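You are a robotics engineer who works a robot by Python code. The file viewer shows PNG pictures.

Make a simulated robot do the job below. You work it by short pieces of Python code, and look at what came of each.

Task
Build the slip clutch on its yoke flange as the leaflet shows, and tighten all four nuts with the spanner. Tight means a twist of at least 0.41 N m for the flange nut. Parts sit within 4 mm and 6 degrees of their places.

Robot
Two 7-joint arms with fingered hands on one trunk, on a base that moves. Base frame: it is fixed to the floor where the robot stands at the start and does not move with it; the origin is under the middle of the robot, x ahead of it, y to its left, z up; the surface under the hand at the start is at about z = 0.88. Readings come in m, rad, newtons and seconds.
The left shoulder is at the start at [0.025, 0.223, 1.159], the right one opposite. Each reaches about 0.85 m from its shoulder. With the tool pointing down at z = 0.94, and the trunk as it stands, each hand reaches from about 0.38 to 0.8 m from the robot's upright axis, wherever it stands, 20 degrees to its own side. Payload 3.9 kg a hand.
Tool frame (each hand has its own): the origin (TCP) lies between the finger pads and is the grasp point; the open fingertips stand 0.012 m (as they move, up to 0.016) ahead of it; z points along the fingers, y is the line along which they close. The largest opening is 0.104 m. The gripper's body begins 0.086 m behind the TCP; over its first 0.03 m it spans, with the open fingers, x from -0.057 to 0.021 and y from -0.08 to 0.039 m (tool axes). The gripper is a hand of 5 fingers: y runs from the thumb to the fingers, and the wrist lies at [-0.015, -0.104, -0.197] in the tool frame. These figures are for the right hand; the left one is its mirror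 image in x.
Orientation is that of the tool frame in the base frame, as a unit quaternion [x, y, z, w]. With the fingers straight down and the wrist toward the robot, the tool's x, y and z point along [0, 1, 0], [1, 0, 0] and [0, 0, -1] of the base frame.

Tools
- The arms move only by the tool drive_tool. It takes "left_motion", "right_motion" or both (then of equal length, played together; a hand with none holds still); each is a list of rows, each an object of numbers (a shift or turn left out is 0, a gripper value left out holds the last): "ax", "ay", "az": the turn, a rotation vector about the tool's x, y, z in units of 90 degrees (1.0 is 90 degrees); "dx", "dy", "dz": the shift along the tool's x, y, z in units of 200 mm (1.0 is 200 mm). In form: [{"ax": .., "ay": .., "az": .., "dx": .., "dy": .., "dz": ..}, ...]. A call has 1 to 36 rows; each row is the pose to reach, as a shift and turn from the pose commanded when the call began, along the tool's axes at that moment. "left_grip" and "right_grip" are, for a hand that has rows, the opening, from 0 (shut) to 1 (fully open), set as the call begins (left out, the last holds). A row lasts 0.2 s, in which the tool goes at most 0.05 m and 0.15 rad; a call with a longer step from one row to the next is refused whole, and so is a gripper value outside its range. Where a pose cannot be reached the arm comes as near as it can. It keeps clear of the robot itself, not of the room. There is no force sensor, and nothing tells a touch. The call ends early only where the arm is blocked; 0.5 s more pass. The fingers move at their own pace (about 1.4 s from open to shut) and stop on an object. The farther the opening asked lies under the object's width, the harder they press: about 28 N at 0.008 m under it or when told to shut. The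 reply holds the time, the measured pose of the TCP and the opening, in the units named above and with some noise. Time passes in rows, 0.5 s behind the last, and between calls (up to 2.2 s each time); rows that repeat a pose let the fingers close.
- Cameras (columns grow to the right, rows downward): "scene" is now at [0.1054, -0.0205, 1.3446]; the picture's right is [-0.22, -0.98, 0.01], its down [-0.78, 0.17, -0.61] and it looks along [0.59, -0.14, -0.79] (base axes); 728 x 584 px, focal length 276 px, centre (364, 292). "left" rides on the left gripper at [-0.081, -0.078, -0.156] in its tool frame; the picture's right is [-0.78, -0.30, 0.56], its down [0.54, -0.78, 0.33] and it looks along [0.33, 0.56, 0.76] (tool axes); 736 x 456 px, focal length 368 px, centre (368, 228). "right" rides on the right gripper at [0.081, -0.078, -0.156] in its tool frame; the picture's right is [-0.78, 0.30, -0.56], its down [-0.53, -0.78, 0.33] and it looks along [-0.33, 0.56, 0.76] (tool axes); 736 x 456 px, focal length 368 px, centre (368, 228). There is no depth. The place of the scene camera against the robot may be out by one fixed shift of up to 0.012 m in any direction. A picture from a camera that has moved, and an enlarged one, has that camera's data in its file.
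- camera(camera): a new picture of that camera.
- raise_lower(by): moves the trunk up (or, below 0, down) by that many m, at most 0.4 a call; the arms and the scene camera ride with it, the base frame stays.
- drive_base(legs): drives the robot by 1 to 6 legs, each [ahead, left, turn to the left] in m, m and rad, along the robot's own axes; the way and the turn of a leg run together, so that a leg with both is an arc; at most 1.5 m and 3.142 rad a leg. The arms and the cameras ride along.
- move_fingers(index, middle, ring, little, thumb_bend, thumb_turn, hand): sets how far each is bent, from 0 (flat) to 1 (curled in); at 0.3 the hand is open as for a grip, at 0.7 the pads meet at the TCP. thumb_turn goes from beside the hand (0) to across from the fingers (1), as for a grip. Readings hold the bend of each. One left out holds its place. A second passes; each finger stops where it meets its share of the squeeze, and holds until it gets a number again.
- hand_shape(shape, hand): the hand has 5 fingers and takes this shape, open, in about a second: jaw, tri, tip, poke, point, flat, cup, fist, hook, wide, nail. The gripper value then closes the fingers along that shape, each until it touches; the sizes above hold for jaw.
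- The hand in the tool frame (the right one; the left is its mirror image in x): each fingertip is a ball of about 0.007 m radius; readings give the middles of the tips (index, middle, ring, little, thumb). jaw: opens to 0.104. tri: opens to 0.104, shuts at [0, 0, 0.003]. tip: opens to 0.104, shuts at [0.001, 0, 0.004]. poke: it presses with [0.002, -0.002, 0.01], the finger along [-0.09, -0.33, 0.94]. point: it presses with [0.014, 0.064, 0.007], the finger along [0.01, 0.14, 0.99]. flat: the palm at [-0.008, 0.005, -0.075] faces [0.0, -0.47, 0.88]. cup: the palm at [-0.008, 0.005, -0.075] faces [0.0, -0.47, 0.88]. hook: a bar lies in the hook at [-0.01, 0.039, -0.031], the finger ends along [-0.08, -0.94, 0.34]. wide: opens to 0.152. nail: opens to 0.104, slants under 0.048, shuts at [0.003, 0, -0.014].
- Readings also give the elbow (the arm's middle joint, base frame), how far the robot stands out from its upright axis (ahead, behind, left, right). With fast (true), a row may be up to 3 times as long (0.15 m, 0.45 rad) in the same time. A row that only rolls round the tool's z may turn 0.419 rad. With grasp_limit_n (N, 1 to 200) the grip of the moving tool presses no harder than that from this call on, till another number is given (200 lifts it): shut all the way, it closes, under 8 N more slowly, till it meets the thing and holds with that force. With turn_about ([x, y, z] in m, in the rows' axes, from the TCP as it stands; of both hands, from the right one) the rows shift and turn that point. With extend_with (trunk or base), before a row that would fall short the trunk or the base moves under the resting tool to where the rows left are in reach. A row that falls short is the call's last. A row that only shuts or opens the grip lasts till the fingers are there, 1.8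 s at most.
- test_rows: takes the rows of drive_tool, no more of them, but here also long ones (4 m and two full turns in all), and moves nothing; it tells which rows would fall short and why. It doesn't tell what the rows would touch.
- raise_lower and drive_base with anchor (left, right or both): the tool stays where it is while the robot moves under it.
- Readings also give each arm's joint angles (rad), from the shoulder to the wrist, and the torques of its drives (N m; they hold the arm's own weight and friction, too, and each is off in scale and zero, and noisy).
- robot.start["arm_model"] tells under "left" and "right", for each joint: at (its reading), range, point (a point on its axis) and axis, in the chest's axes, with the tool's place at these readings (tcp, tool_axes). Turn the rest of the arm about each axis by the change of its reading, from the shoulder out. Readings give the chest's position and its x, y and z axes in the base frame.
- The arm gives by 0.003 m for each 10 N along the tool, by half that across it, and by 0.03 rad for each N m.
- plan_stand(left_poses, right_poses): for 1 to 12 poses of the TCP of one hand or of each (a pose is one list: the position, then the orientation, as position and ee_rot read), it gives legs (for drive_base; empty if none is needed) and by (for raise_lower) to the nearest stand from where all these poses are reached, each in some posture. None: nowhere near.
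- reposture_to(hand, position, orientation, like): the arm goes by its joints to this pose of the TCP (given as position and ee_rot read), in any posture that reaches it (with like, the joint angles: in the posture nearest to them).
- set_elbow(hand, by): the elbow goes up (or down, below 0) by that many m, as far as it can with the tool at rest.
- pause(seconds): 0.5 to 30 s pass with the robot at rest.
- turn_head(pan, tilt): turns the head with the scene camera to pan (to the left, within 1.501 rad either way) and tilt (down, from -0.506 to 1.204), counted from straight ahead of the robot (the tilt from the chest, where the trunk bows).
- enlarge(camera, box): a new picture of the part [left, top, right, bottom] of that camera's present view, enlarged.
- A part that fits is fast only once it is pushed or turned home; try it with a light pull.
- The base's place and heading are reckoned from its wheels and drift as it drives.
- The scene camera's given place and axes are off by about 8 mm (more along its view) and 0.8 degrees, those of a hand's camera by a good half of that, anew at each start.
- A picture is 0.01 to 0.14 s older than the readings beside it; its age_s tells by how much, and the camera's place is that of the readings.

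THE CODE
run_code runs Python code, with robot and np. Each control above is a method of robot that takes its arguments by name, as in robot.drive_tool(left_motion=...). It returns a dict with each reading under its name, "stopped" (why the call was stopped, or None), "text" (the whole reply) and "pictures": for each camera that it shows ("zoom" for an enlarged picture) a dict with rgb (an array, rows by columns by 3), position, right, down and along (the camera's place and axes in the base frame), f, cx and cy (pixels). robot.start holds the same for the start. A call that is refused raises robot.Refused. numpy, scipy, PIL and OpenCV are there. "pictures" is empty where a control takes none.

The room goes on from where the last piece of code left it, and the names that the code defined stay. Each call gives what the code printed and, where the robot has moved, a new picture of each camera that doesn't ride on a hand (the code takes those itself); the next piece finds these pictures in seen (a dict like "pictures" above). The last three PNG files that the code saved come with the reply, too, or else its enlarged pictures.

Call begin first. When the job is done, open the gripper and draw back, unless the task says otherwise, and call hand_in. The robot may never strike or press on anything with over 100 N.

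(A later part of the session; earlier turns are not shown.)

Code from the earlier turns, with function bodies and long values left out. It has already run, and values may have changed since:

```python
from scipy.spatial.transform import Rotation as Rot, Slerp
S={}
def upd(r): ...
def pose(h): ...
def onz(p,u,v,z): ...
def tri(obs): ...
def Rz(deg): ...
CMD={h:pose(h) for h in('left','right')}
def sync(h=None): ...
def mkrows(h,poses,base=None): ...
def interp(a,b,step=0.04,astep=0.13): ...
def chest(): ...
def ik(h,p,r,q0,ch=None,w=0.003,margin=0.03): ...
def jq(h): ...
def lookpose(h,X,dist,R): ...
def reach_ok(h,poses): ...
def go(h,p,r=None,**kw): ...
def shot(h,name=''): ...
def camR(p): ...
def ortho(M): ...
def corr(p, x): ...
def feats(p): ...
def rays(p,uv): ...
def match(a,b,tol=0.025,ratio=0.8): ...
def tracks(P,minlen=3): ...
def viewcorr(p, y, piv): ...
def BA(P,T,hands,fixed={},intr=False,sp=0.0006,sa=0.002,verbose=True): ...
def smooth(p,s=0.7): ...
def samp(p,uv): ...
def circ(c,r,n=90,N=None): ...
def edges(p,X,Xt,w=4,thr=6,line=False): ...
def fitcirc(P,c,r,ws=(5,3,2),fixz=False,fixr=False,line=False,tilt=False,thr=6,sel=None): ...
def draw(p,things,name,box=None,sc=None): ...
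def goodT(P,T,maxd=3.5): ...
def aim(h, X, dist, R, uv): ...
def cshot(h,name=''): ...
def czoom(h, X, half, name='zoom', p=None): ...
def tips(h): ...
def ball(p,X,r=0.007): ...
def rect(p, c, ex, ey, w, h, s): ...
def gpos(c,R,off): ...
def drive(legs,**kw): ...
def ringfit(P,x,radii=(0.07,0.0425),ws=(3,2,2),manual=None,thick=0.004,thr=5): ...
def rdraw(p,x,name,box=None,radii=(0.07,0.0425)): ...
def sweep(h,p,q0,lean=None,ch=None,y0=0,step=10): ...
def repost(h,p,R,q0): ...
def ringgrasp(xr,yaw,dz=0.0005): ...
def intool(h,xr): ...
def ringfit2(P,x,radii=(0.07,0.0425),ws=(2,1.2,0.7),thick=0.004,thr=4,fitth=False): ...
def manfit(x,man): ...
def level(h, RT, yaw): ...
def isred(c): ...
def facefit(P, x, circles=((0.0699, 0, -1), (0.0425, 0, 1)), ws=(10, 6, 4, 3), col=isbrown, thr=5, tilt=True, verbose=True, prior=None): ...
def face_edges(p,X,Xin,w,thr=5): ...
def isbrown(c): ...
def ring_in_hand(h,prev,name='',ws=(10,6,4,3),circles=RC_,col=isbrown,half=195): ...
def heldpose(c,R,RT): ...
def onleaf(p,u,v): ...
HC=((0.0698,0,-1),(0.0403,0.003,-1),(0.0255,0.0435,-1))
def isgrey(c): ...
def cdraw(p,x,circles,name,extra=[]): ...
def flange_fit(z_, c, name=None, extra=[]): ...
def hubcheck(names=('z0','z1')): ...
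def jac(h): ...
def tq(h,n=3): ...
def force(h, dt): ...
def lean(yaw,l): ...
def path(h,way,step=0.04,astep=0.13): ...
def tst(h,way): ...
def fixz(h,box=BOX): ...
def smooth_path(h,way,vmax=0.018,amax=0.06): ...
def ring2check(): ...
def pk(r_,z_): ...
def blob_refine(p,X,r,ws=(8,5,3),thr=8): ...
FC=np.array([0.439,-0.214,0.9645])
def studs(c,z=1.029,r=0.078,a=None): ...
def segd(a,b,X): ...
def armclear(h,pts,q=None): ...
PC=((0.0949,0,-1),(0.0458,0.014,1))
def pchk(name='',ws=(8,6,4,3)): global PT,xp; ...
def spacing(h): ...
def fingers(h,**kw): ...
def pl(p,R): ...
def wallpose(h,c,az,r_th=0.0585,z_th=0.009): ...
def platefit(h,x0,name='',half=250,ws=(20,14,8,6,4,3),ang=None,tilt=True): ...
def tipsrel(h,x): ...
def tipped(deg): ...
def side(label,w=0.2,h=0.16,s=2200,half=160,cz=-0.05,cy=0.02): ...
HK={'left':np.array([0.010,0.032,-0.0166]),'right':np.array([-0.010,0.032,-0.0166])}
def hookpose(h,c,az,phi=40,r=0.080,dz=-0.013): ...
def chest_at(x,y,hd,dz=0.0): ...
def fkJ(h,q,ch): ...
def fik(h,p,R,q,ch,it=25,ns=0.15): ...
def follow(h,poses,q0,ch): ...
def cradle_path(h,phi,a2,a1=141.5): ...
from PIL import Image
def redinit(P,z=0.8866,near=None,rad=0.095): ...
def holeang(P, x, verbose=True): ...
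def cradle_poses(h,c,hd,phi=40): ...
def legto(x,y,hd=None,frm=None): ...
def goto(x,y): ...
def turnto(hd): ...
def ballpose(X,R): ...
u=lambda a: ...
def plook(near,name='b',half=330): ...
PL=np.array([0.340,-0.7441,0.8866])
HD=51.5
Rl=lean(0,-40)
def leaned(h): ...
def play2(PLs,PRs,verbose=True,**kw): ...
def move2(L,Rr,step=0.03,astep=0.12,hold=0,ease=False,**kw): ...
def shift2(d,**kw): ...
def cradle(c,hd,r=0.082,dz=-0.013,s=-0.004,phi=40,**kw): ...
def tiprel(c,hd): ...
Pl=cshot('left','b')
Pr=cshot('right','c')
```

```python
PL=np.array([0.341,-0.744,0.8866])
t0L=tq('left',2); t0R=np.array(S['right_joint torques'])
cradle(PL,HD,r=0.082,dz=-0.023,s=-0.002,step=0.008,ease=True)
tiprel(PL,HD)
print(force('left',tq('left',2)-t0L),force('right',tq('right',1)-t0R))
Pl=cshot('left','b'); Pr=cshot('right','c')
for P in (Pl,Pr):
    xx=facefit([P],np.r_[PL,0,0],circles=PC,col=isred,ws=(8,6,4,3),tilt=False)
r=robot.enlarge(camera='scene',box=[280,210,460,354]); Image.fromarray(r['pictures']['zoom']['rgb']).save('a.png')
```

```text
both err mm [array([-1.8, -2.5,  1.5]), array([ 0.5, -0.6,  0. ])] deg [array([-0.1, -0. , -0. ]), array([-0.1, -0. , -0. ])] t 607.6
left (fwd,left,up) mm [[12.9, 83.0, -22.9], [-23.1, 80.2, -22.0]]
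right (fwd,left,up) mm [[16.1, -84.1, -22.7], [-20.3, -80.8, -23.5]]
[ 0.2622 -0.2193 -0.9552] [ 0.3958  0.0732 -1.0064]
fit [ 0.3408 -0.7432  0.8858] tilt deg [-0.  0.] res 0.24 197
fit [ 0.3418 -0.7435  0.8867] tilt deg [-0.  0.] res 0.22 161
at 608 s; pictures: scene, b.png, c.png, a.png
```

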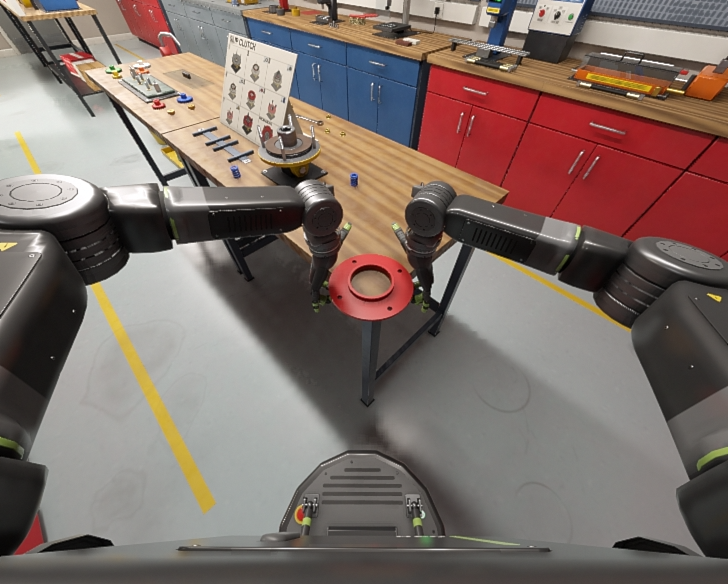

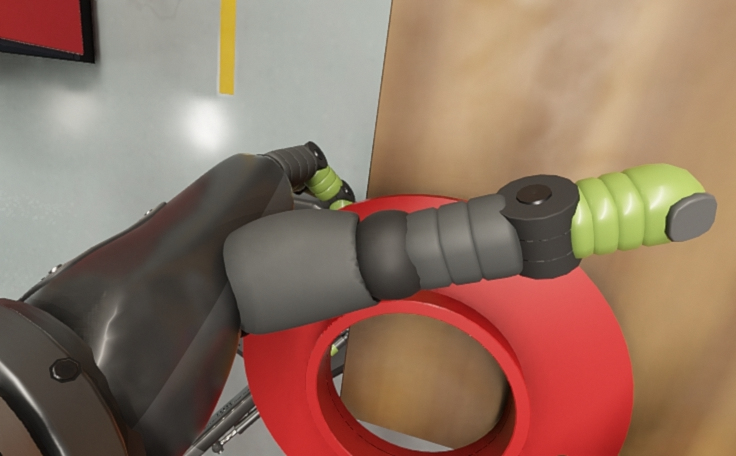

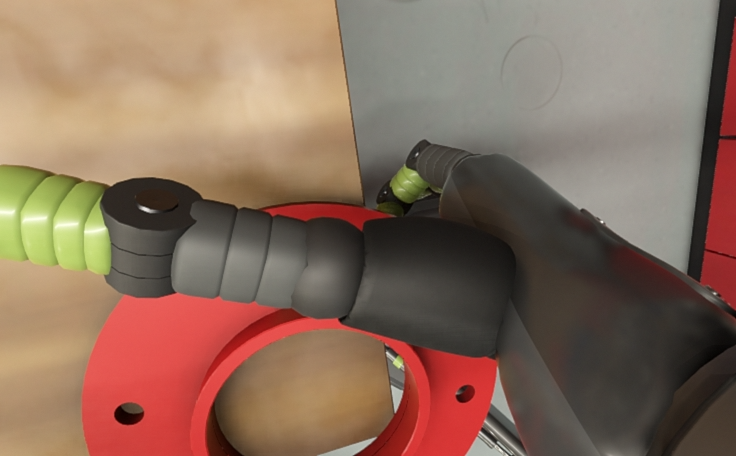

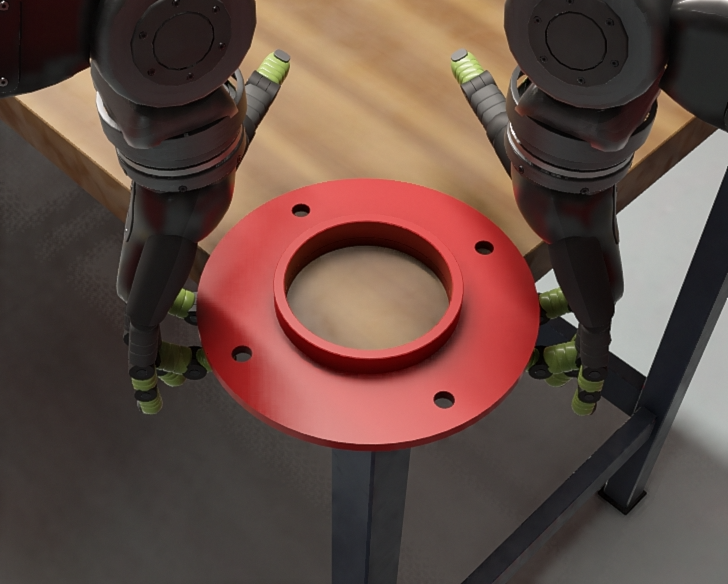

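```python
t0L=np.array(S['left_joint torques']); t0R=np.array(S['right_joint torques'])
# small corrections so that both hands stand alike
move2((CMD['left'][0]+0.002*u(HD)-0.001*u(HD+90),CMD['left'][1]),(CMD['right'][0]+0.001*u(HD+90),CMD['right'][1]))
shift2(np.array([0,0,0.022]),step=0.002)
tiprel(PL,HD)
print(force('left',tq('left',2)-t0L),force('right',tq('right',1)-t0R))
for h in ('left','right'): print(leaned(h)[[0,2]],S[h+'_bend'])
Pl=cshot('left','b'); Pr=cshot('right','c')
xx=facefit([Pl,Pr],np.r_[PL+[0,0,0.008],0,0],circles=PC,col=isred,ws=(10,8,6,4,3),tilt=True)
r=robot.enlarge(camera='scene',box=[280,210,460,354]); Image.fromarray(r['pictures']['zoom']['rgb']).save('a.png')
```

```text
both err mm [array([-1.6, -1.3, -0.4]), array([ 1. , -0.8,  0.7])] deg [array([-0.1, -0. , -0. ]), array([-0.1, -0. , -0. ])] t 608.9
both err mm [array([ 0.1, -2.8, -1.7]), array([ 0.5,  0.4, -0.7])] deg [array([-0.3, -0.3, -0.3]), array([ 0.3,  0.2, -0.1])] t 611.6
left (fwd,left,up) mm [[15.8, 81.4, -4.8], [-20.9, 78.3, -5.6]]
right (fwd,left,up) mm [[17.8, -82.8, -4.8], [-20.1, -81.2, -2.8]]
[ 1.1711 -0.4984 -6.2069] [-0.9198  0.4478 -5.7598]
[[ 0.0024 -0.0178 -0.0019]
 [-0.0008  0.0189 -0.0027]] [0.56, 0.15, 0.56, 0.11, 0.09, 0.13]
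[[ 0.0017  0.0193 -0.0029]
 [ 0.0002 -0.0186 -0.0009]] [0.57, 0.15, 0.56, 0.1, 0.08, 0.13]
fit [ 0.3418 -0.7434  0.8943] tilt deg [-0.97  0.34] res 0.4 369
at 612 s; pictures: scene, b.png, c.png, a.png
```

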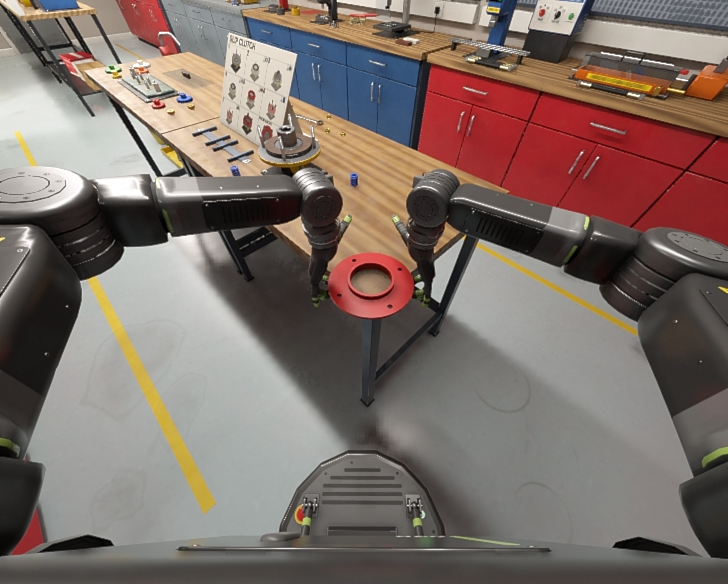

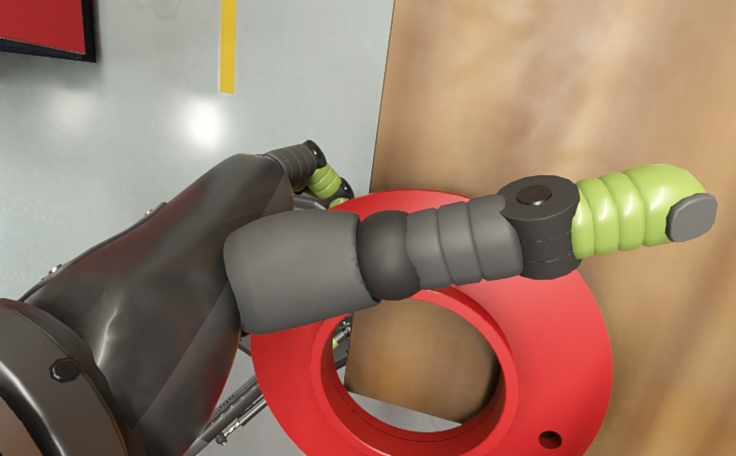

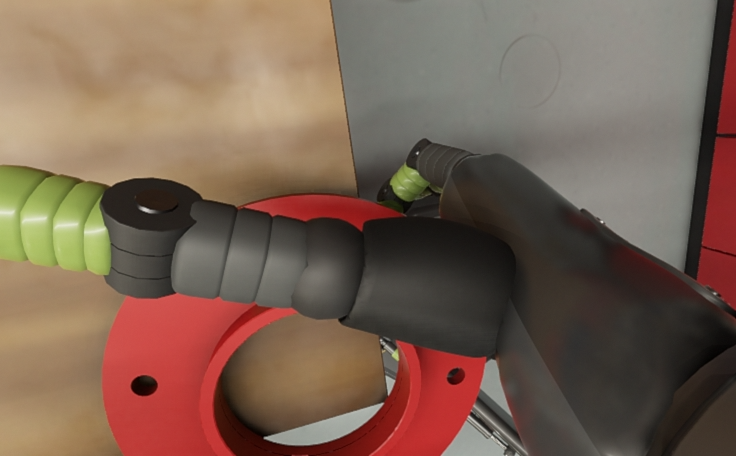

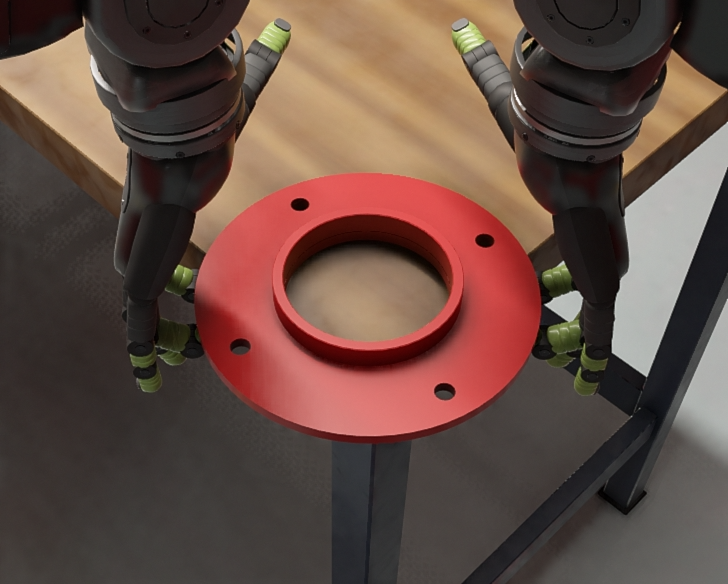

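```python
def mid(): return (pose('left')[0]+pose('right')[0])/2
def headg():
    d=pose('left')[0]-pose('right')[0]; Rm=(pose('left')[1].apply([1,0,0])-pose('right')[1].apply([1,0,0])); return np.degrees(np.arctan2(-Rm[1],-Rm[0]))
OFF=None
def held(name=None,show=True):
    global OFF
    hd=headg(); m=mid()
    c=m+Rz(hd).apply(OFF)
    Pl=cshot('left','b' if show else ''); Pr=cshot('right','c' if show else '')
    xx=facefit([Pl,Pr],np.r_[c,0,0],circles=PC,col=isred,ws=(10,8,6,4,3),tilt=True)
    OFF=Rz(-hd).apply(xx[:3]-m); t=Rz(-hd).apply([xx[3],xx[4],0]); print('heading',round(hd,2),'plate in hands (fwd,left,up) mm',(OFF*1000).round(1),'tilt about fwd,left',np.degrees(t[:2]).round(2)); tiprel(xx[:3],hd)
    return xx,Pl,Pr
OFF=Rz(-headg()).apply(xx[:3]-mid()); print(headg(),OFF)
shift2(np.array([0,0,0.05]),step=0.006,ease=True)
shift2(np.array([0,0,0.06])+0.01*u(HD),step=0.008,ease=True)
xx,Pl,Pr=held(show=False); print(S['chest position'])
```

```text
51.32198367742577 [-0.0073  0.0006  0.0019]
both err mm [array([-0.8, -1.6, -0.5]), array([-0. ,  1. , -0.2])] deg [array([-0.3, -0.3, -0.3]), array([ 0.2,  0.3, -0.1])] t 615.3
both err mm [array([-0.7, -1.7, -1. ]), array([ 1.1, -0.3, -2. ])] deg [array([-0.3, -0.3, -0.3]), array([ 0.2,  0.3, -0.1])] t 618.3
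fit [ 0.3474 -0.7357  1.0034] tilt deg [-0.97  1.19] res 0.5 368
heading 51.32 plate in hands (fwd,left,up) mm [-7.9  0.9  1.4] tilt about fwd,left [0.32 1.5 ]
left (fwd,left,up) mm [[15.4, 82.6, -10.9], [-20.5, 79.1, -12.2]]
right (fwd,left,up) mm [[15.8, -84.5, -12.0], [-20.4, -82.3, -10.9]]
[0.0132, -1.1342, 1.1854]
at 618 s; pictures: scene
```

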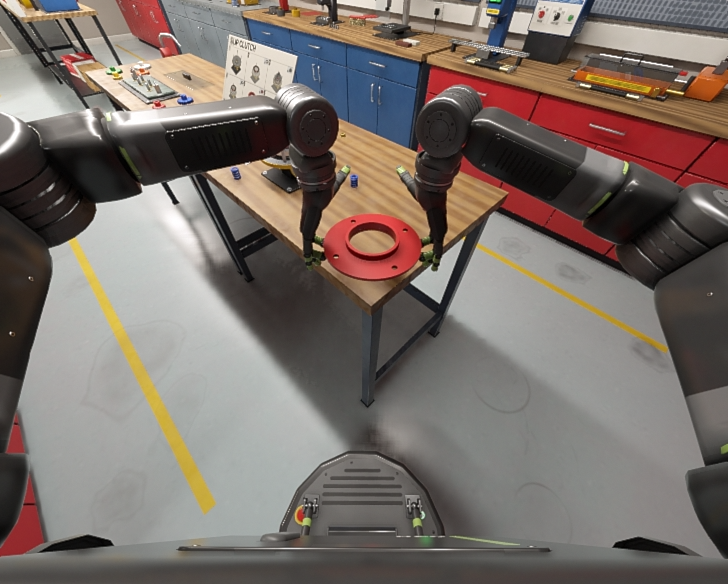

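```python
def arcto(x,y,hd):
    # one leg (arc) that ends at x,y,hd
    bx,by,bh=S['robot x, y, heading']; th=(np.radians(hd)-bh+np.pi)%(2*np.pi)-np.pi
    d=Rz(-np.degrees(bh)).apply([x-bx,y-by,0])[:2]
    if abs(th)>1e-3:
        A=np.array([[np.sin(th),-(1-np.cos(th))],[1-np.cos(th),np.sin(th)]])/th; d=np.linalg.solve(A,d)
    return [float(d[0]),float(d[1]),float(th)]
def drive_keep(legs):
    # drive, and carry the commanded poses along with the base
    b0=np.array(S['robot x, y, heading']); C=dict(CMD)
    r=upd(robot.drive_base(legs=legs)); b1=np.array(S['robot x, y, heading']); print('drive',r['stopped'],b1,S['t'])
    Rr=Rz(np.degrees(b1[2]-b0[2]))
    for h in C: CMD[h]=(Rr.apply(C[h][0]-[b0[0],b0[1],0])+[b1[0],b1[1],0],Rr*C[h][1]); print(h,'err',((pose(h)[0]-CMD[h][0])*1000).round(1))
    return r
print(arcto(-0.01,-1.02,45))
drive_keep([arcto(-0.01,-1.02,45)])
xx,Pl,Pr=held(show=False)
```

```text
[0.052213279721414735, 0.09192333528796472, -0.11960183660255197]
drive None [-0.0139 -1.0195  0.786 ] 622.4
left err [ 2.5 -1.1 -2. ]
right err [ 4.3  0.8 -1.4]
fit [ 0.3567 -0.6757  1.0047] tilt deg [-1.06  0.81] res 0.42 365
heading 44.6 plate in hands (fwd,left,up) mm [-7.6  0.3  2.9] tilt about fwd,left [-0.18  1.32]
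left (fwd,left,up) mm [[15.1, 82.9, -13.2], [-20.8, 79.4, -14.5]]
right (fwd,left,up) mm [[15.6, -83.6, -12.7], [-20.6, -81.4, -11.6]]
at 622 s; pictures: scene
```

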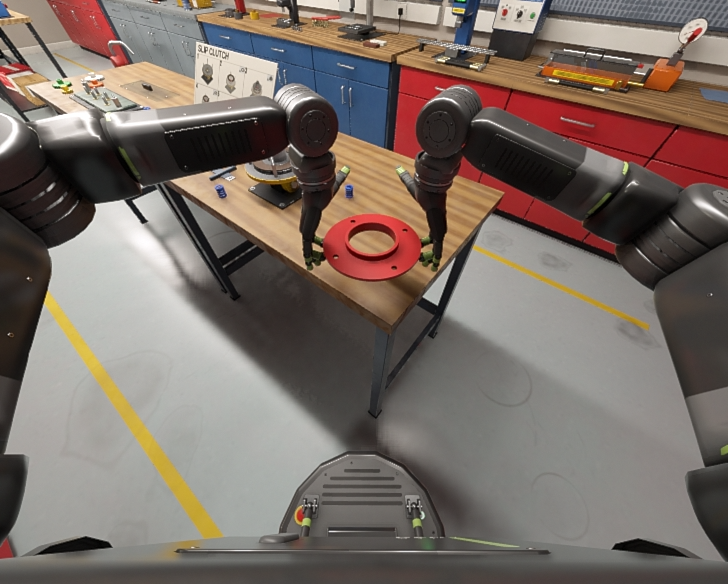

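```python
drive_keep([arcto(-0.045,-0.80,28)])
xx,Pl,Pr=held(show=False)
shift2(np.array([0,0,0.105]),step=0.009,ease=True)
xx,Pl,Pr=held(show=False); print(S['chest position'],jq('left'),jq('right'))
```

```text
drive None [-0.0414 -0.8001  0.485 ] 628.6
left err [ 0.2  3.2 -2.6]
right err [ 2.6  3.8 -2.6]
fit [ 0.412  -0.5794  1.003 ] tilt deg [-0.56  1.24] res 0.43 354
heading 27.59 plate in hands (fwd,left,up) mm [-9.3 -1.5  2.1] tilt about fwd,left [0.08 1.35]
left (fwd,left,up) mm [[17.0, 85.0, -12.4], [-19.7, 81.6, -13.0]]
right (fwd,left,up) mm [[17.0, -82.0, -12.5], [-19.2, -79.9, -11.3]]
both err mm [array([-0.7,  1.1, -4.2]), array([ 3.1,  2. , -4.8])] deg [array([-1.1, -0.5, -0. ]), array([0.9, 0.6, 0. ])] t 633.1
fit [ 0.4135 -0.5777  1.1057] tilt deg [-0.59  1.43] res 0.24 355
heading 27.44 plate in hands (fwd,left,up) mm [-6.1  1.   1.7] tilt about fwd,left [0.13 1.54]
left (fwd,left,up) mm [[12.7, 81.7, -12.5], [-23.0, 78.2, -11.4]]
right (fwd,left,up) mm [[14.6, -84.7, -12.6], [-21.6, -82.5, -11.4]]
[-0.0549, -0.8073, 1.1863] [ 1.894  0.375 -1.581  1.37   1.857 -1.653  2.578] [ 1.752  0.443 -1.36   1.414  1.703 -1.801  2.587]
at 633 s; pictures: scene
```

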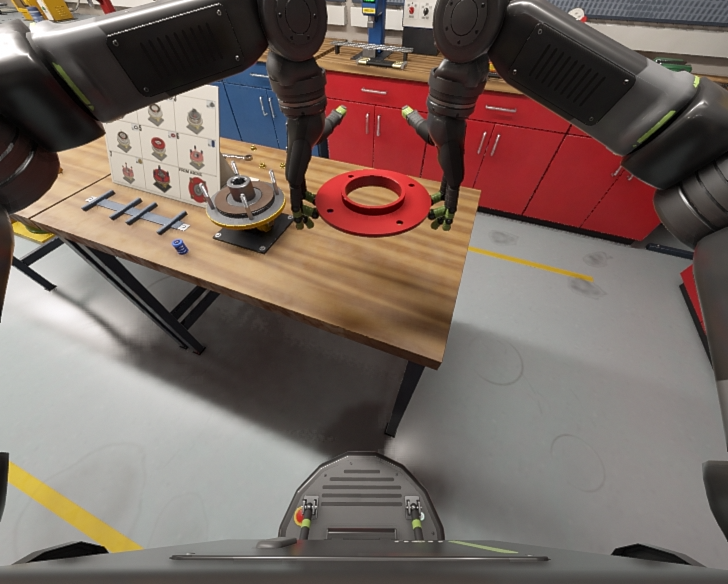

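```python
for h in ('left','right'): fingers(h,thumb_bend=0.7,thumb_turn=0.13)
drive_keep([arcto(-0.05,-0.60,22)])
xx,Pl,Pr=held(show=False)
drive_keep([arcto(-0.07,-0.43,22)])
xx,Pl,Pr=held(show=True)
```

```text
drive None [-0.0484 -0.5995  0.386 ] 643.1
left err [-4.6 -0.5 -4.1]
right err [-2.1  1.  -3.3]
fit [ 0.4217 -0.4255  1.1053] tilt deg [-0.33  1.51] res 0.24 382
heading 21.54 plate in hands (fwd,left,up) mm [-6.5 -0.4  0.5] tilt about fwd,left [0.25 1.52]
left (fwd,left,up) mm [[13.4, 82.3, -12.0], [-22.3, 78.8, -10.9]]
right (fwd,left,up) mm [[14.7, -82.5, -10.6], [-21.5, -80.3, -9.6]]
drive None [-0.0714 -0.4279  0.383 ] 649.6
left err [-3.2  0.7 -5.7]
right err [-0.2  2.3 -5.3]
fit [ 0.4018 -0.254   1.1018] tilt deg [-0.36  2.61] res 0.83 336
heading 21.47 plate in hands (fwd,left,up) mm [-5.6 -0.7 -1.2] tilt about fwd,left [0.62 2.56]
left (fwd,left,up) mm [[13.6, 83.9, -10.8], [-22.7, 80.0, -10.6]]
right (fwd,left,up) mm [[14.0, -82.2, -9.5], [-22.2, -80.1, -8.3]]
at 650 s; pictures: scene, b.png, c.png
```

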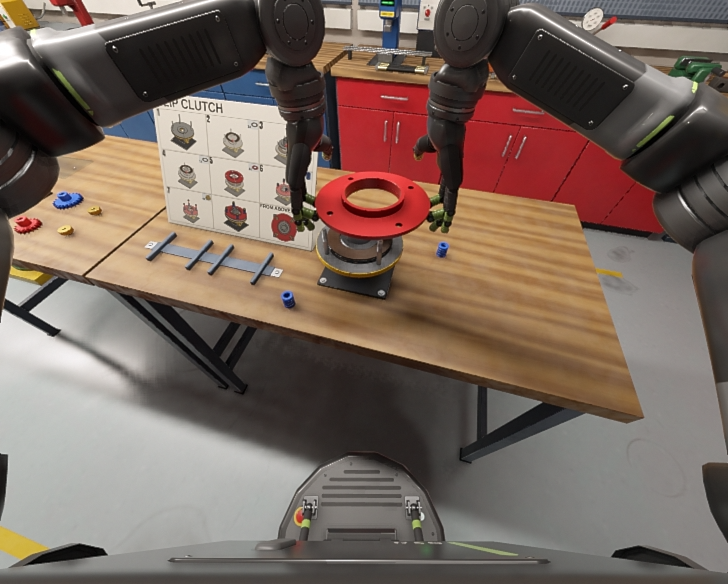

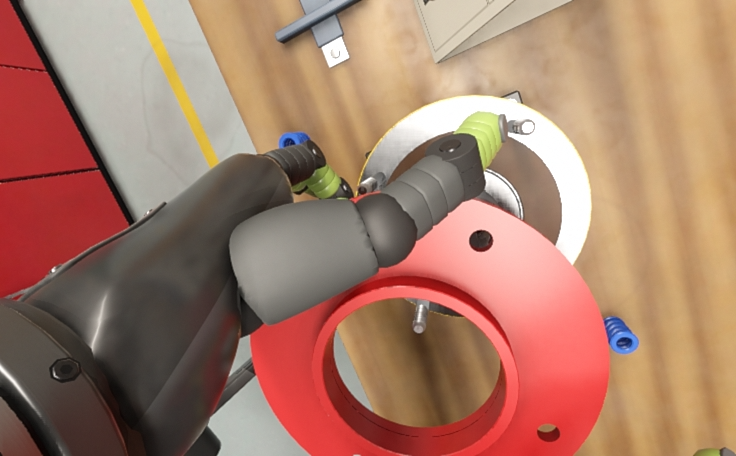

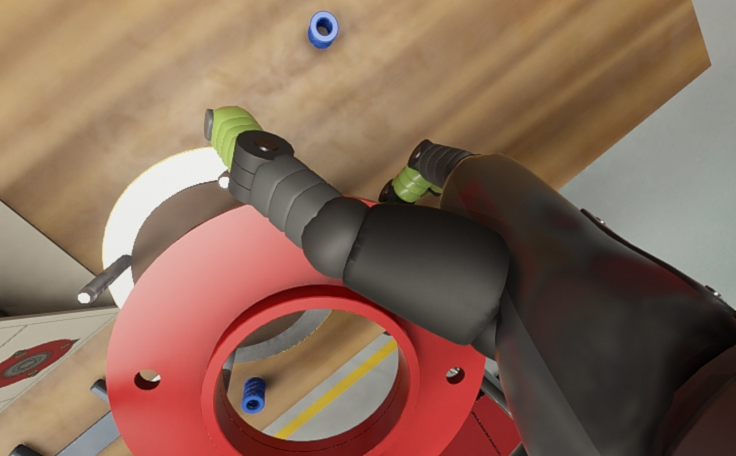

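```python
for P,uv in [(Pl,(527,127)),(Pl,(419,328)),(Pl,(364,186)),(Pr,(85,298)),(Pr,(224,181))]:
    print(onz(P,*uv,1.029))
print(tri([(Pl,527,127),(Pr,85,298)]) if False else '')
for h,P in (('left',Pl),('right',Pr)):
    x1=facefit([P],xx,circles=PC,col=isred,ws=(8,6,4,3),tilt=True); print(h,holeang(P,x1))
print(studs(FC))
```

```text
[ 0.4876 -0.1536  1.029 ]
[ 0.3918 -0.2752  1.029 ]
[ 0.3806 -0.1638  1.029 ]
[ 0.4893 -0.1526  1.029 ]
[ 0.5036 -0.262   1.029 ]

fit [ 0.3995 -0.256   1.1011] tilt deg [-0.51  1.36] res 0.24 194
holes [np.float64(51.5), np.float64(51.0)]
left 51.25
fit [ 0.4027 -0.2544  1.1021] tilt deg [-1.12  1.29] res 0.23 177
holes [np.float64(52.0), np.float64(51.5)]
right 51.75
[[ 0.4876 -0.153   1.029 ]
 [ 0.378  -0.1654  1.029 ]
 [ 0.3904 -0.275   1.029 ]
 [ 0.5    -0.2626  1.029 ]]
at 650 s; pictures: none, as the robot has not moved
```

```python
def rigid2(c,d,rv,**kw):
    # turn both hands about the point c (in CMD terms) by the rotation vector rv (deg), and shift by d
    Rr=Rot.from_rotvec(np.radians(rv)); return move2(*[(Rr.apply(CMD[h][0]-c)+c+d,Rr*CMD[h][1]) for h in ('left','right')],**kw)
cP=np.array([0.401,-0.255,1.1015])
rigid2(cP,np.array([0.0392,0.0414,0]),[0.7,-1.3,0],step=0.006,ease=True)
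xx,Pl,Pr=held(show=False)
shift2(np.array([0,0,1.052-xx[2]]),step=0.005,ease=True)
xx,Pl,Pr=held(show=True)
r=robot.enlarge(camera='scene',box=[280,150,460,294]); Image.fromarray(r['pictures']['zoom']['rgb']).save('a.png')
```

```text
both err mm [array([-2.4, -2.2, -8.3]), array([ 0.4,  2. , -7. ])] deg [array([-1.9, -0.6, -0.4]), array([1.5, 1. , 0.3])] t 653.5
fit [ 0.4402 -0.2131  1.1007] tilt deg [-0.75 -0.04] res 0.25 361
heading 21.51 plate in hands (fwd,left,up) mm [-6.5  0.9 -0.3] tilt about fwd,left [-0.72  0.23]
left (fwd,left,up) mm [[14.6, 80.9, -11.8], [-22.3, 78.1, -12.2]]
right (fwd,left,up) mm [[15.6, -82.4, -10.2], [-20.6, -80.4, -9.7]]
both err mm [array([-0.8, -1.2, -8.2]), array([-0.5,  2.3, -6. ])] deg [array([-1.9, -0.6, -0.4]), array([1.6, 1. , 0.1])] t 657.2
fit [ 0.4399 -0.2125  1.0514] tilt deg [-0.42  0.63] res 0.26 370
heading 21.44 plate in hands (fwd,left,up) mm [-7.1  1.1 -1.4] tilt about fwd,left [-0.16  0.74]
left (fwd,left,up) mm [[16.4, 80.6, -11.1], [-20.5, 77.8, -11.5]]
right (fwd,left,up) mm [[15.3, -82.7, -9.2], [-21.3, -80.4, -8.2]]
at 657 s; pictures: scene, b.png, c.png, a.png
```

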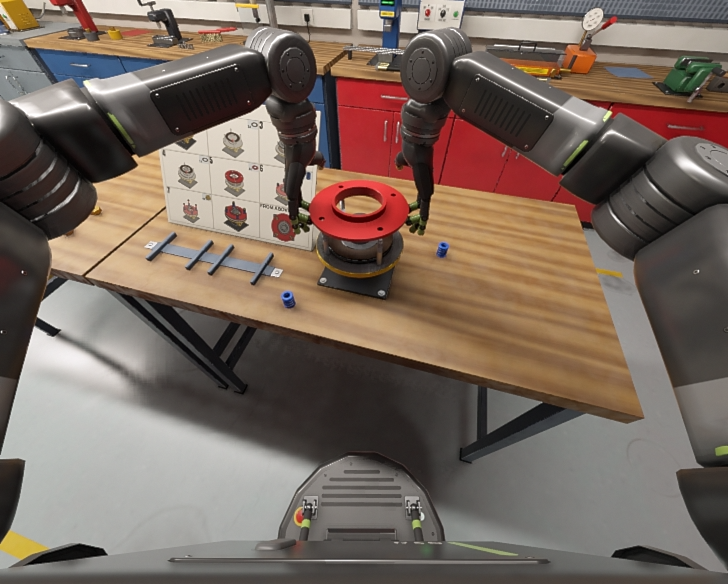

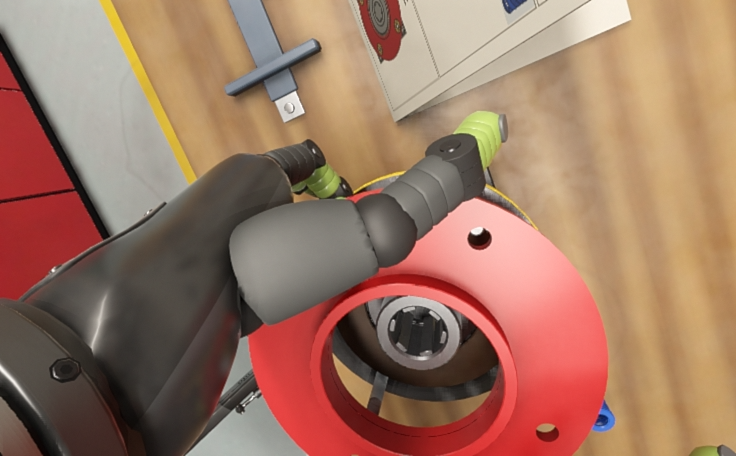

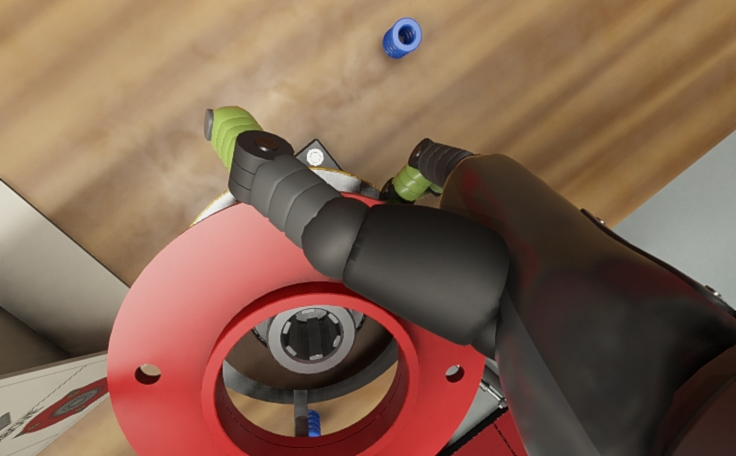

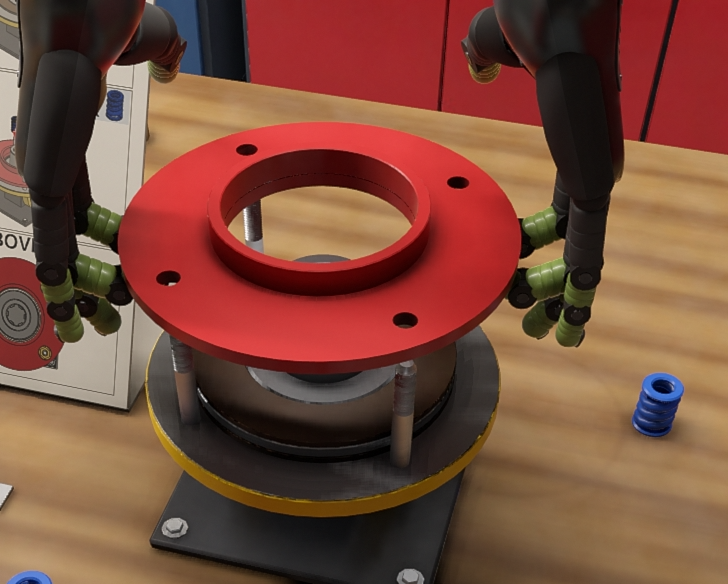

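```python
shift2(np.array([0,0,-0.011]),step=0.003)
fingers('right',thumb_bend=0.9,thumb_turn=0.0)
xx,Pl,Pr=held(show=False)
def holes(x,a=51.5,dz=0):
    return x[:3]+Rot.from_rotvec([x[3],x[4],0]).apply(studs([0,0],dz,a=np.radians(a+90*np.arange(4))))
ims=[]
ZZ={}
for h,P,ks in (('left',Pl,(0,3)),('right',Pr,(3,0))):
    x1=facefit([P],xx,circles=PC,col=isred,ws=(8,6,4,3),tilt=True); a=holeang(P,x1)
    for k in ks:
        z=czoom(h,holes(x1,a)[k],60,'',P); ZZ[h,k]=(z,x1,a)
        X=holes(x1,a)[k]; Xb=holes(x1,a,-0.006)[k]; Xt=np.r_[X[:2],1.029]
        im=draw(z,[circ(X,0.0055,24),circ(Xb,0.0055,24),circ(Xt,0.00325,16)],None,box=[218,78,518,378],sc=1.6); ims.append(im)
Image.fromarray(np.vstack([np.hstack(ims[:2]),np.hstack(ims[2:])])).save('b.png')
Image.fromarray(Pr['rgb']).save('c.png')
```

```text
both err mm [array([-1.5, -0.6, -7.9]), array([-0.8,  1.9, -6.6])] deg [array([-1.9, -0.6, -0.4]), array([1.6, 1. , 0.1])] t 658.5
fit [ 0.439  -0.2126  1.041 ] tilt deg [-0.32  0.63] res 0.26 373
heading 21.36 plate in hands (fwd,left,up) mm [-7.5  1.3 -0.4] tilt about fwd,left [-0.07  0.7 ]
left (fwd,left,up) mm [[16.8, 80.8, -11.8], [-20.1, 78.0, -12.2]]
right (fwd,left,up) mm [[15.9, -83.4, -10.6], [-20.7, -81.2, -9.5]]
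fit [ 0.4388 -0.2126  1.041 ] tilt deg [-0.4  0.4] res 0.22 196
holes [np.float64(51.5), np.float64(51.25)]
fit [ 0.4397 -0.213   1.0419] tilt deg [-0.8   0.13] res 0.21 181
holes [np.float64(52.25), np.float64(51.75)]
at 659 s; pictures: scene, b.png, c.png
```

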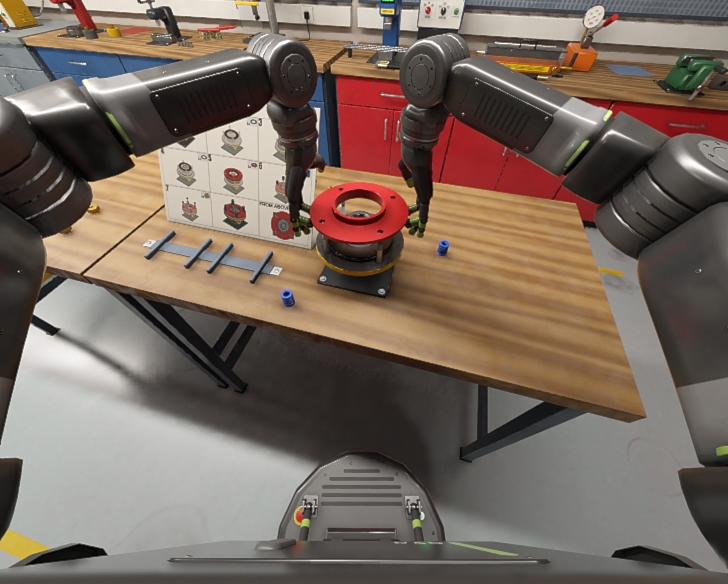

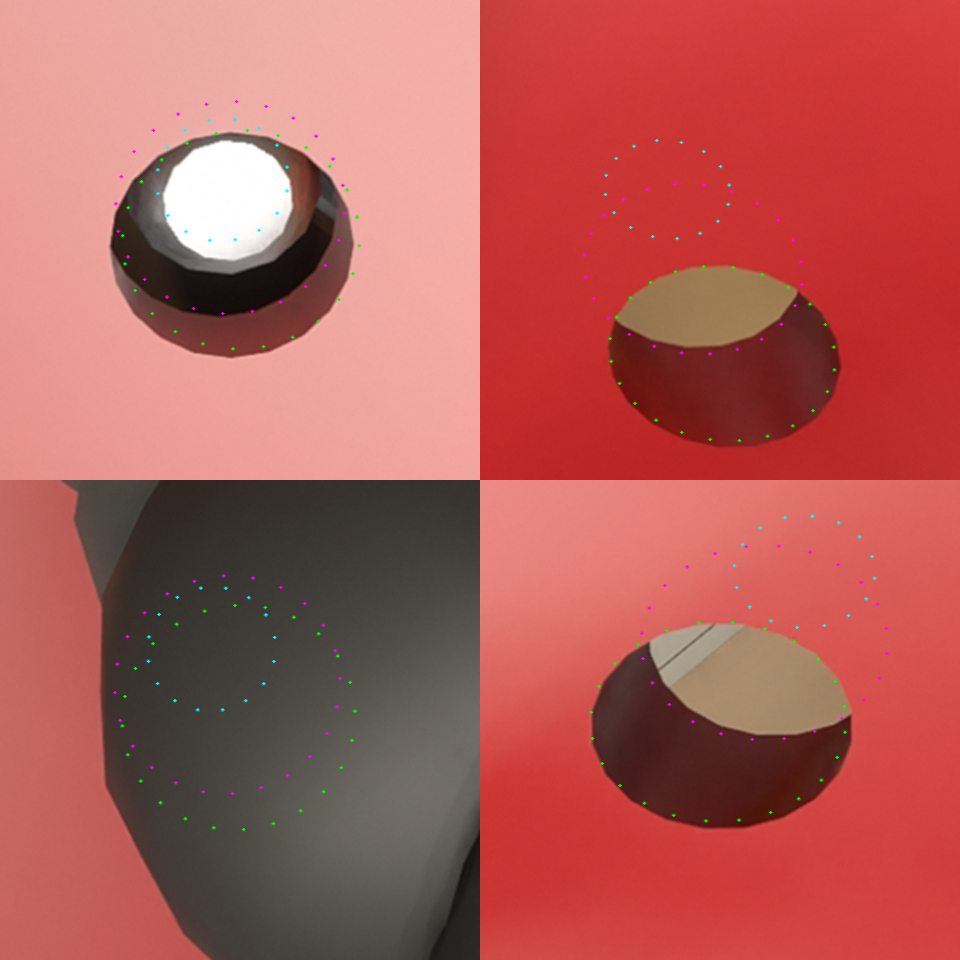

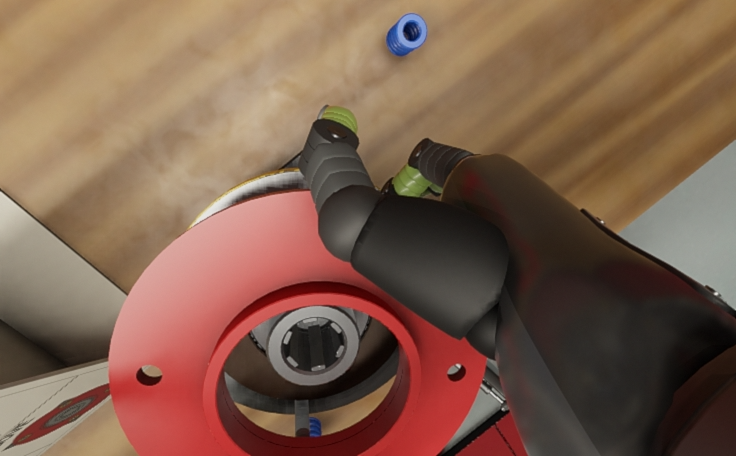

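```python
print(HC)
ims=[]
for h in ('left','right'):
    z=czoom(h,[0.4395,-0.214,1.03],130,'')
    x1=facefit([z],np.r_[xx[:3],xx[3],xx[4]],circles=PC,col=isred,ws=(8,6,4,3),tilt=False)
    f=fitcirc([z],np.array([0.4395,-0.214,1.018]),0.027,ws=(12,8,5,3),fixz=True,thr=8); print(h,f, 'plate-hub mm',(x1[:2]-f[:2])*1000)
    ims.append(draw(z,[circ(f[:3],0.027,60),circ(x1[:3]+[0,0,0.014],0.0458,90)],None,sc=1))
Image.fromarray(np.vstack(ims)).save('b.png')
r=robot.enlarge(camera='scene',box=[300,170,420,266]); Image.fromarray(r['pictures']['zoom']['rgb']).save('a.png')
```

```text
((0.0698, 0, -1), (0.0403, 0.003, -1), (0.0255, 0.0435, -1))
fit [ 0.4392 -0.2115  1.0429] tilt deg [-0.32  0.63] res 0.28 103
Traceback (most recent call last):
  File "code132", line 6, in <module>
    f=fitcirc([z],np.array([0.4395,-0.214,1.018]),0.027,ws=(12,8,5,3),fixz=True,thr=8); print(h,f, 'plate-hub mm',(x1[:2]-f[:2])*1000)
                                                                                                                   ~~~~~~^~~~~~
ValueError: setting an array element with a sequence. The requested array has an inhomogeneous shape after 1 dimensions. The detected shape was (2,) + inhomogeneous part.
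at 659 s; pictures: 1046_zoom.png
```

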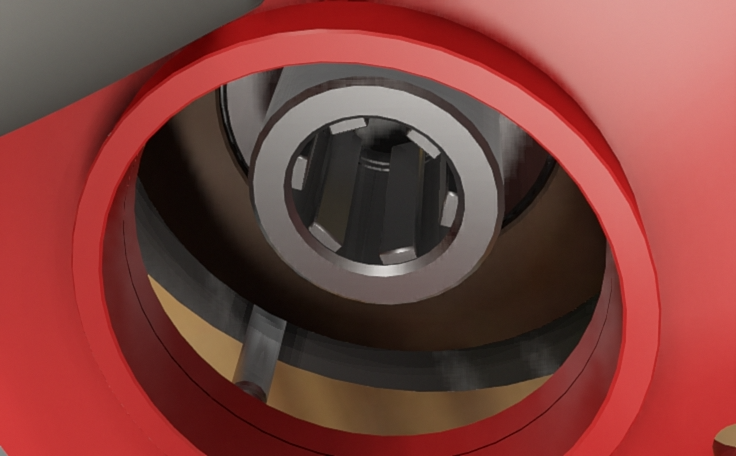

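```python
ims=[]
for h in ('left','right'):
    z=czoom(h,[0.4395,-0.214,1.03],200,'')
    x1=facefit([z],np.r_[xx[:3],xx[3],xx[4]],circles=PC,col=isred,ws=(8,6,4,3),tilt=True)
    f=facefit([z],np.array([0.4395,-0.214,1.018,0,0]),circles=((0.0255,0,-1),),col=None,ws=(6,4,3),prior=[0,0,1e5,1e5,1e5]); print(h,'plate-hub mm',(x1[:2]-f[:2])*1000)
    ims.append(draw(z,[circ(f[:3],0.0255,60),circ(x1[:3]+[0,0,0.014],0.0458,90)],None,sc=1))
Image.fromarray(np.vstack(ims)).save('b.png')
r=robot.enlarge(camera='scene',box=[300,170,420,266]); Image.fromarray(r['pictures']['zoom']['rgb']).save('a.png')
```

```text
fit [ 0.4388 -0.2127  1.0408] tilt deg [-0.62  0.44] res 0.24 216
fit [ 0.4396 -0.2143  1.018 ] tilt deg [-0.  0.] res 0.24 185
left plate-hub mm [-0.7909  1.5661]
fit [ 0.4399 -0.213   1.0421] tilt deg [-0.77  0.14] res 0.24 177
fit [ 0.4396 -0.2135  1.018 ] tilt deg [0. 0.] res 0.47 185
right plate-hub mm [0.308  0.4949]
at 659 s; pictures: b.png, a.png
```

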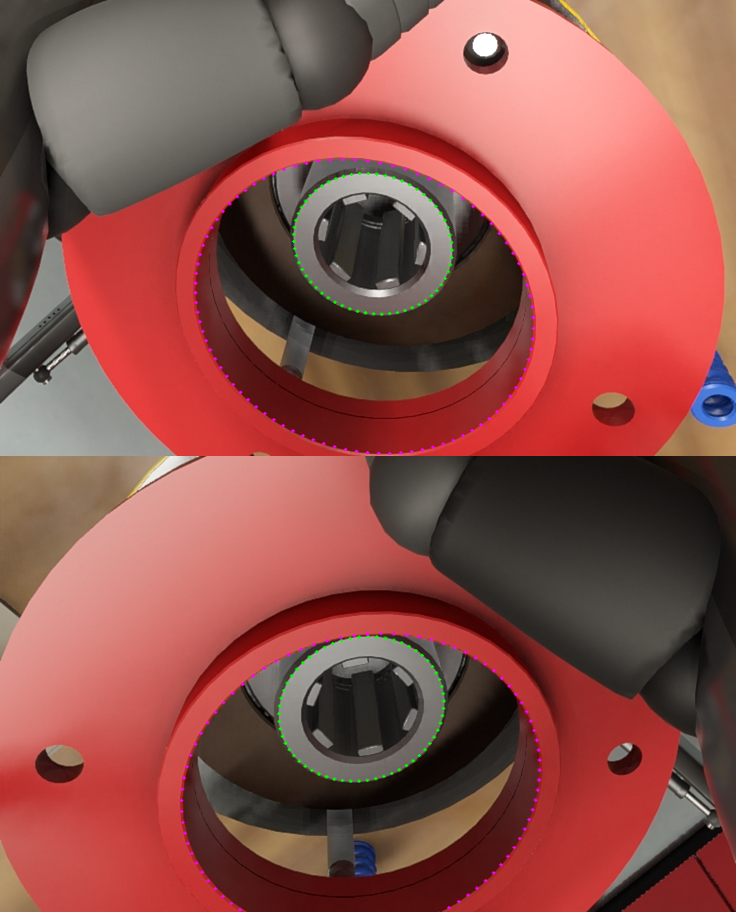

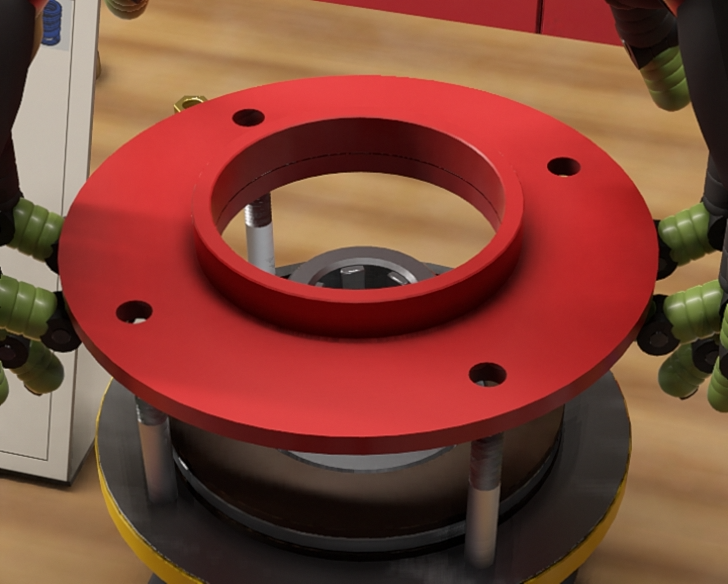

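```python
rigid2(xx[:3]+[0,0,0.007],np.array([0.0003,-0.001,0]),[0.5,-0.3,0])
for h in ('left','right'): fingers(h,thumb_bend=0.1,thumb_turn=0.13)
upd(robot.pause(seconds=1.0))
t0L=tq('left',2); t0R=np.array(S['right_joint torques'])
shift2(np.array([0,0,-0.017]),step=0.0015)
print(force('left',tq('left',2)-t0L),force('right',tq('right',1)-t0R))
xx,Pl,Pr=held(show=True)
r=robot.enlarge(camera='scene',box=[280,160,440,288]); Image.fromarray(r['pictures']['zoom']['rgb']).save('a.png')
```

```text
both err mm [array([-2.2, -0.7, -8.6]), array([ 0.2,  2.6, -6.1])] deg [array([-2.1, -0.6, -0.3]), array([1.7, 0.9, 0.2])] t 660.1
both err mm [array([-2.3, -2.9, -9. ]), array([-1.1,  2.7, -7.2])] deg [array([-2.2, -0.6, -0.4]), array([1.7, 0.9, 0.3])] t 666.8
[-0.5914  0.5381  0.2679] [-0.0189 -0.3544  0.1695]
fit [ 0.4401 -0.215   1.0241] tilt deg [-0.08 -0.02] res 0.28 332
heading 21.57 plate in hands (fwd,left,up) mm [-6.5 -0.1  0. ] tilt about fwd,left [-0.08  0.01]
left (fwd,left,up) mm [[15.3, 81.0, -11.9], [-21.6, 78.2, -12.6]]
right (fwd,left,up) mm [[15.5, -80.7, -11.5], [-21.1, -78.5, -10.7]]
at 667 s; pictures: scene, b.png, c.png, a.png
```

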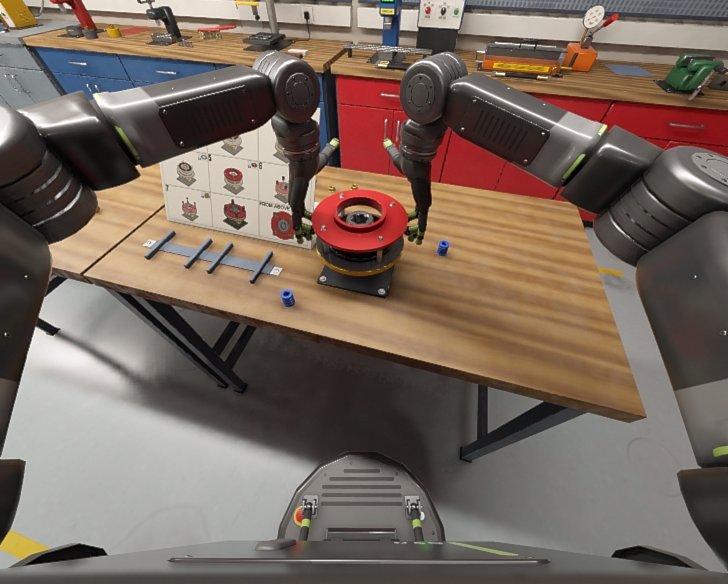

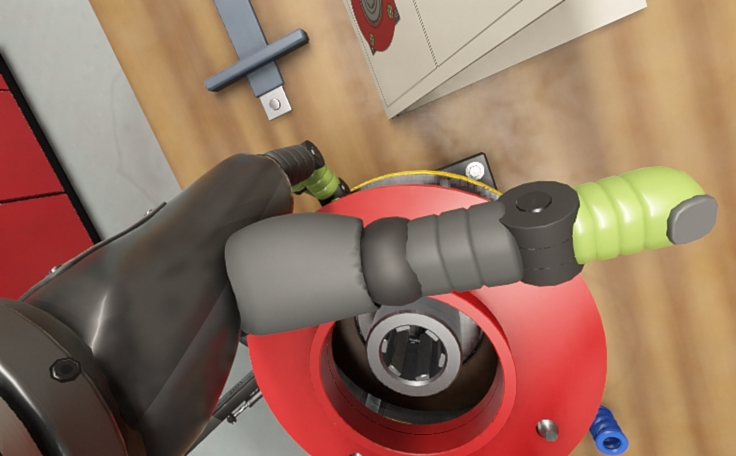

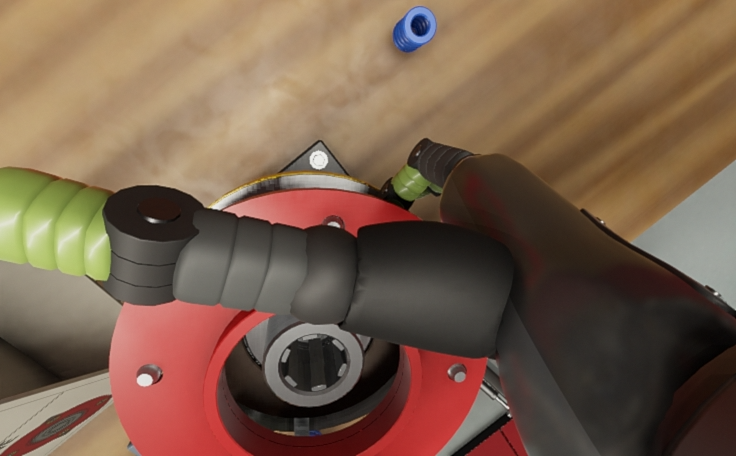

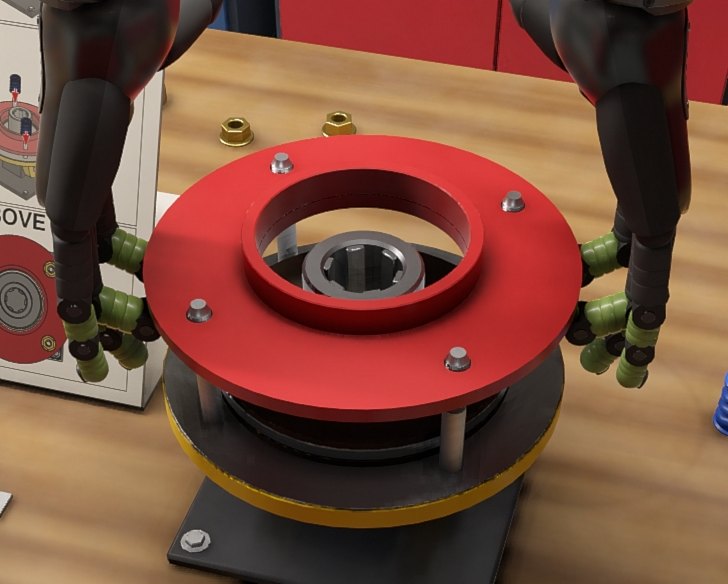

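```python
shift2(np.array([0,0,-0.027]),step=0.002)
print(force('left',tq('left',2)-t0L),force('right',tq('right',1)-t0R))
xx,Pl,Pr=held(show=False)
def spread(d,dz=0,hd=21.5,**kw):
    v=d*u(hd+90); return move2((CMD['left'][0]+v+[0,0,dz],CMD['left'][1]),(CMD['right'][0]-v+[0,0,dz],CMD['right'][1]),**kw)
spread(0.0085,-0.002,step=0.0015)
print(force('left',tq('left',2)-t0L),force('right',tq('right',1)-t0R))
xx,Pl,Pr=held(show=False)
r=robot.enlarge(camera='scene',box=[280,170,440,298]); Image.fromarray(r['pictures']['zoom']['rgb']).save('a.png')
```

```text
both err mm [array([-1.2, -3.2, -9.9]), array([-0.8,  3.3, -7. ])] deg [array([-2.1, -0.6, -0.4]), array([1.7, 1. , 0.2])] t 670.5
[-0.3695  0.6617 -0.4467] [ 0.2788 -0.2724 -0.5775]
fit [ 0.44   -0.2145  0.9968] tilt deg [ 0.51 -0.01] res 0.57 329
heading 21.57 plate in hands (fwd,left,up) mm [-7.   0.6 -0.1] tilt about fwd,left [ 0.47 -0.19]
left (fwd,left,up) mm [[16.1, 79.8, -12.2], [-20.8, 77.0, -13.0]]
right (fwd,left,up) mm [[15.8, -80.8, -10.8], [-20.8, -78.5, -10.1]]
both err mm [array([-0.8, -6.9, -7.5]), array([-1.7,  3.6, -5.9])] deg [array([-2.2, -0.7, -0.5]), array([1.7, 1.1, 0.3])] t 672.5
[ 1.7258 -3.8152  0.0883] [-1.6489  3.873  -0.0397]
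fit [ 0.4395 -0.2141  0.9947] tilt deg [-0.13  0.15] res 0.47 307
heading 21.6 plate in hands (fwd,left,up) mm [-6.5  2.6 -1.6] tilt about fwd,left [-0.06  0.18]
left (fwd,left,up) mm [[13.9, 83.3, -9.8], [-21.5, 79.9, -10.0]]
right (fwd,left,up) mm [[15.8, -89.0, -9.4], [-21.2, -86.9, -9.1]]
at 673 s; pictures: scene, a.png
```

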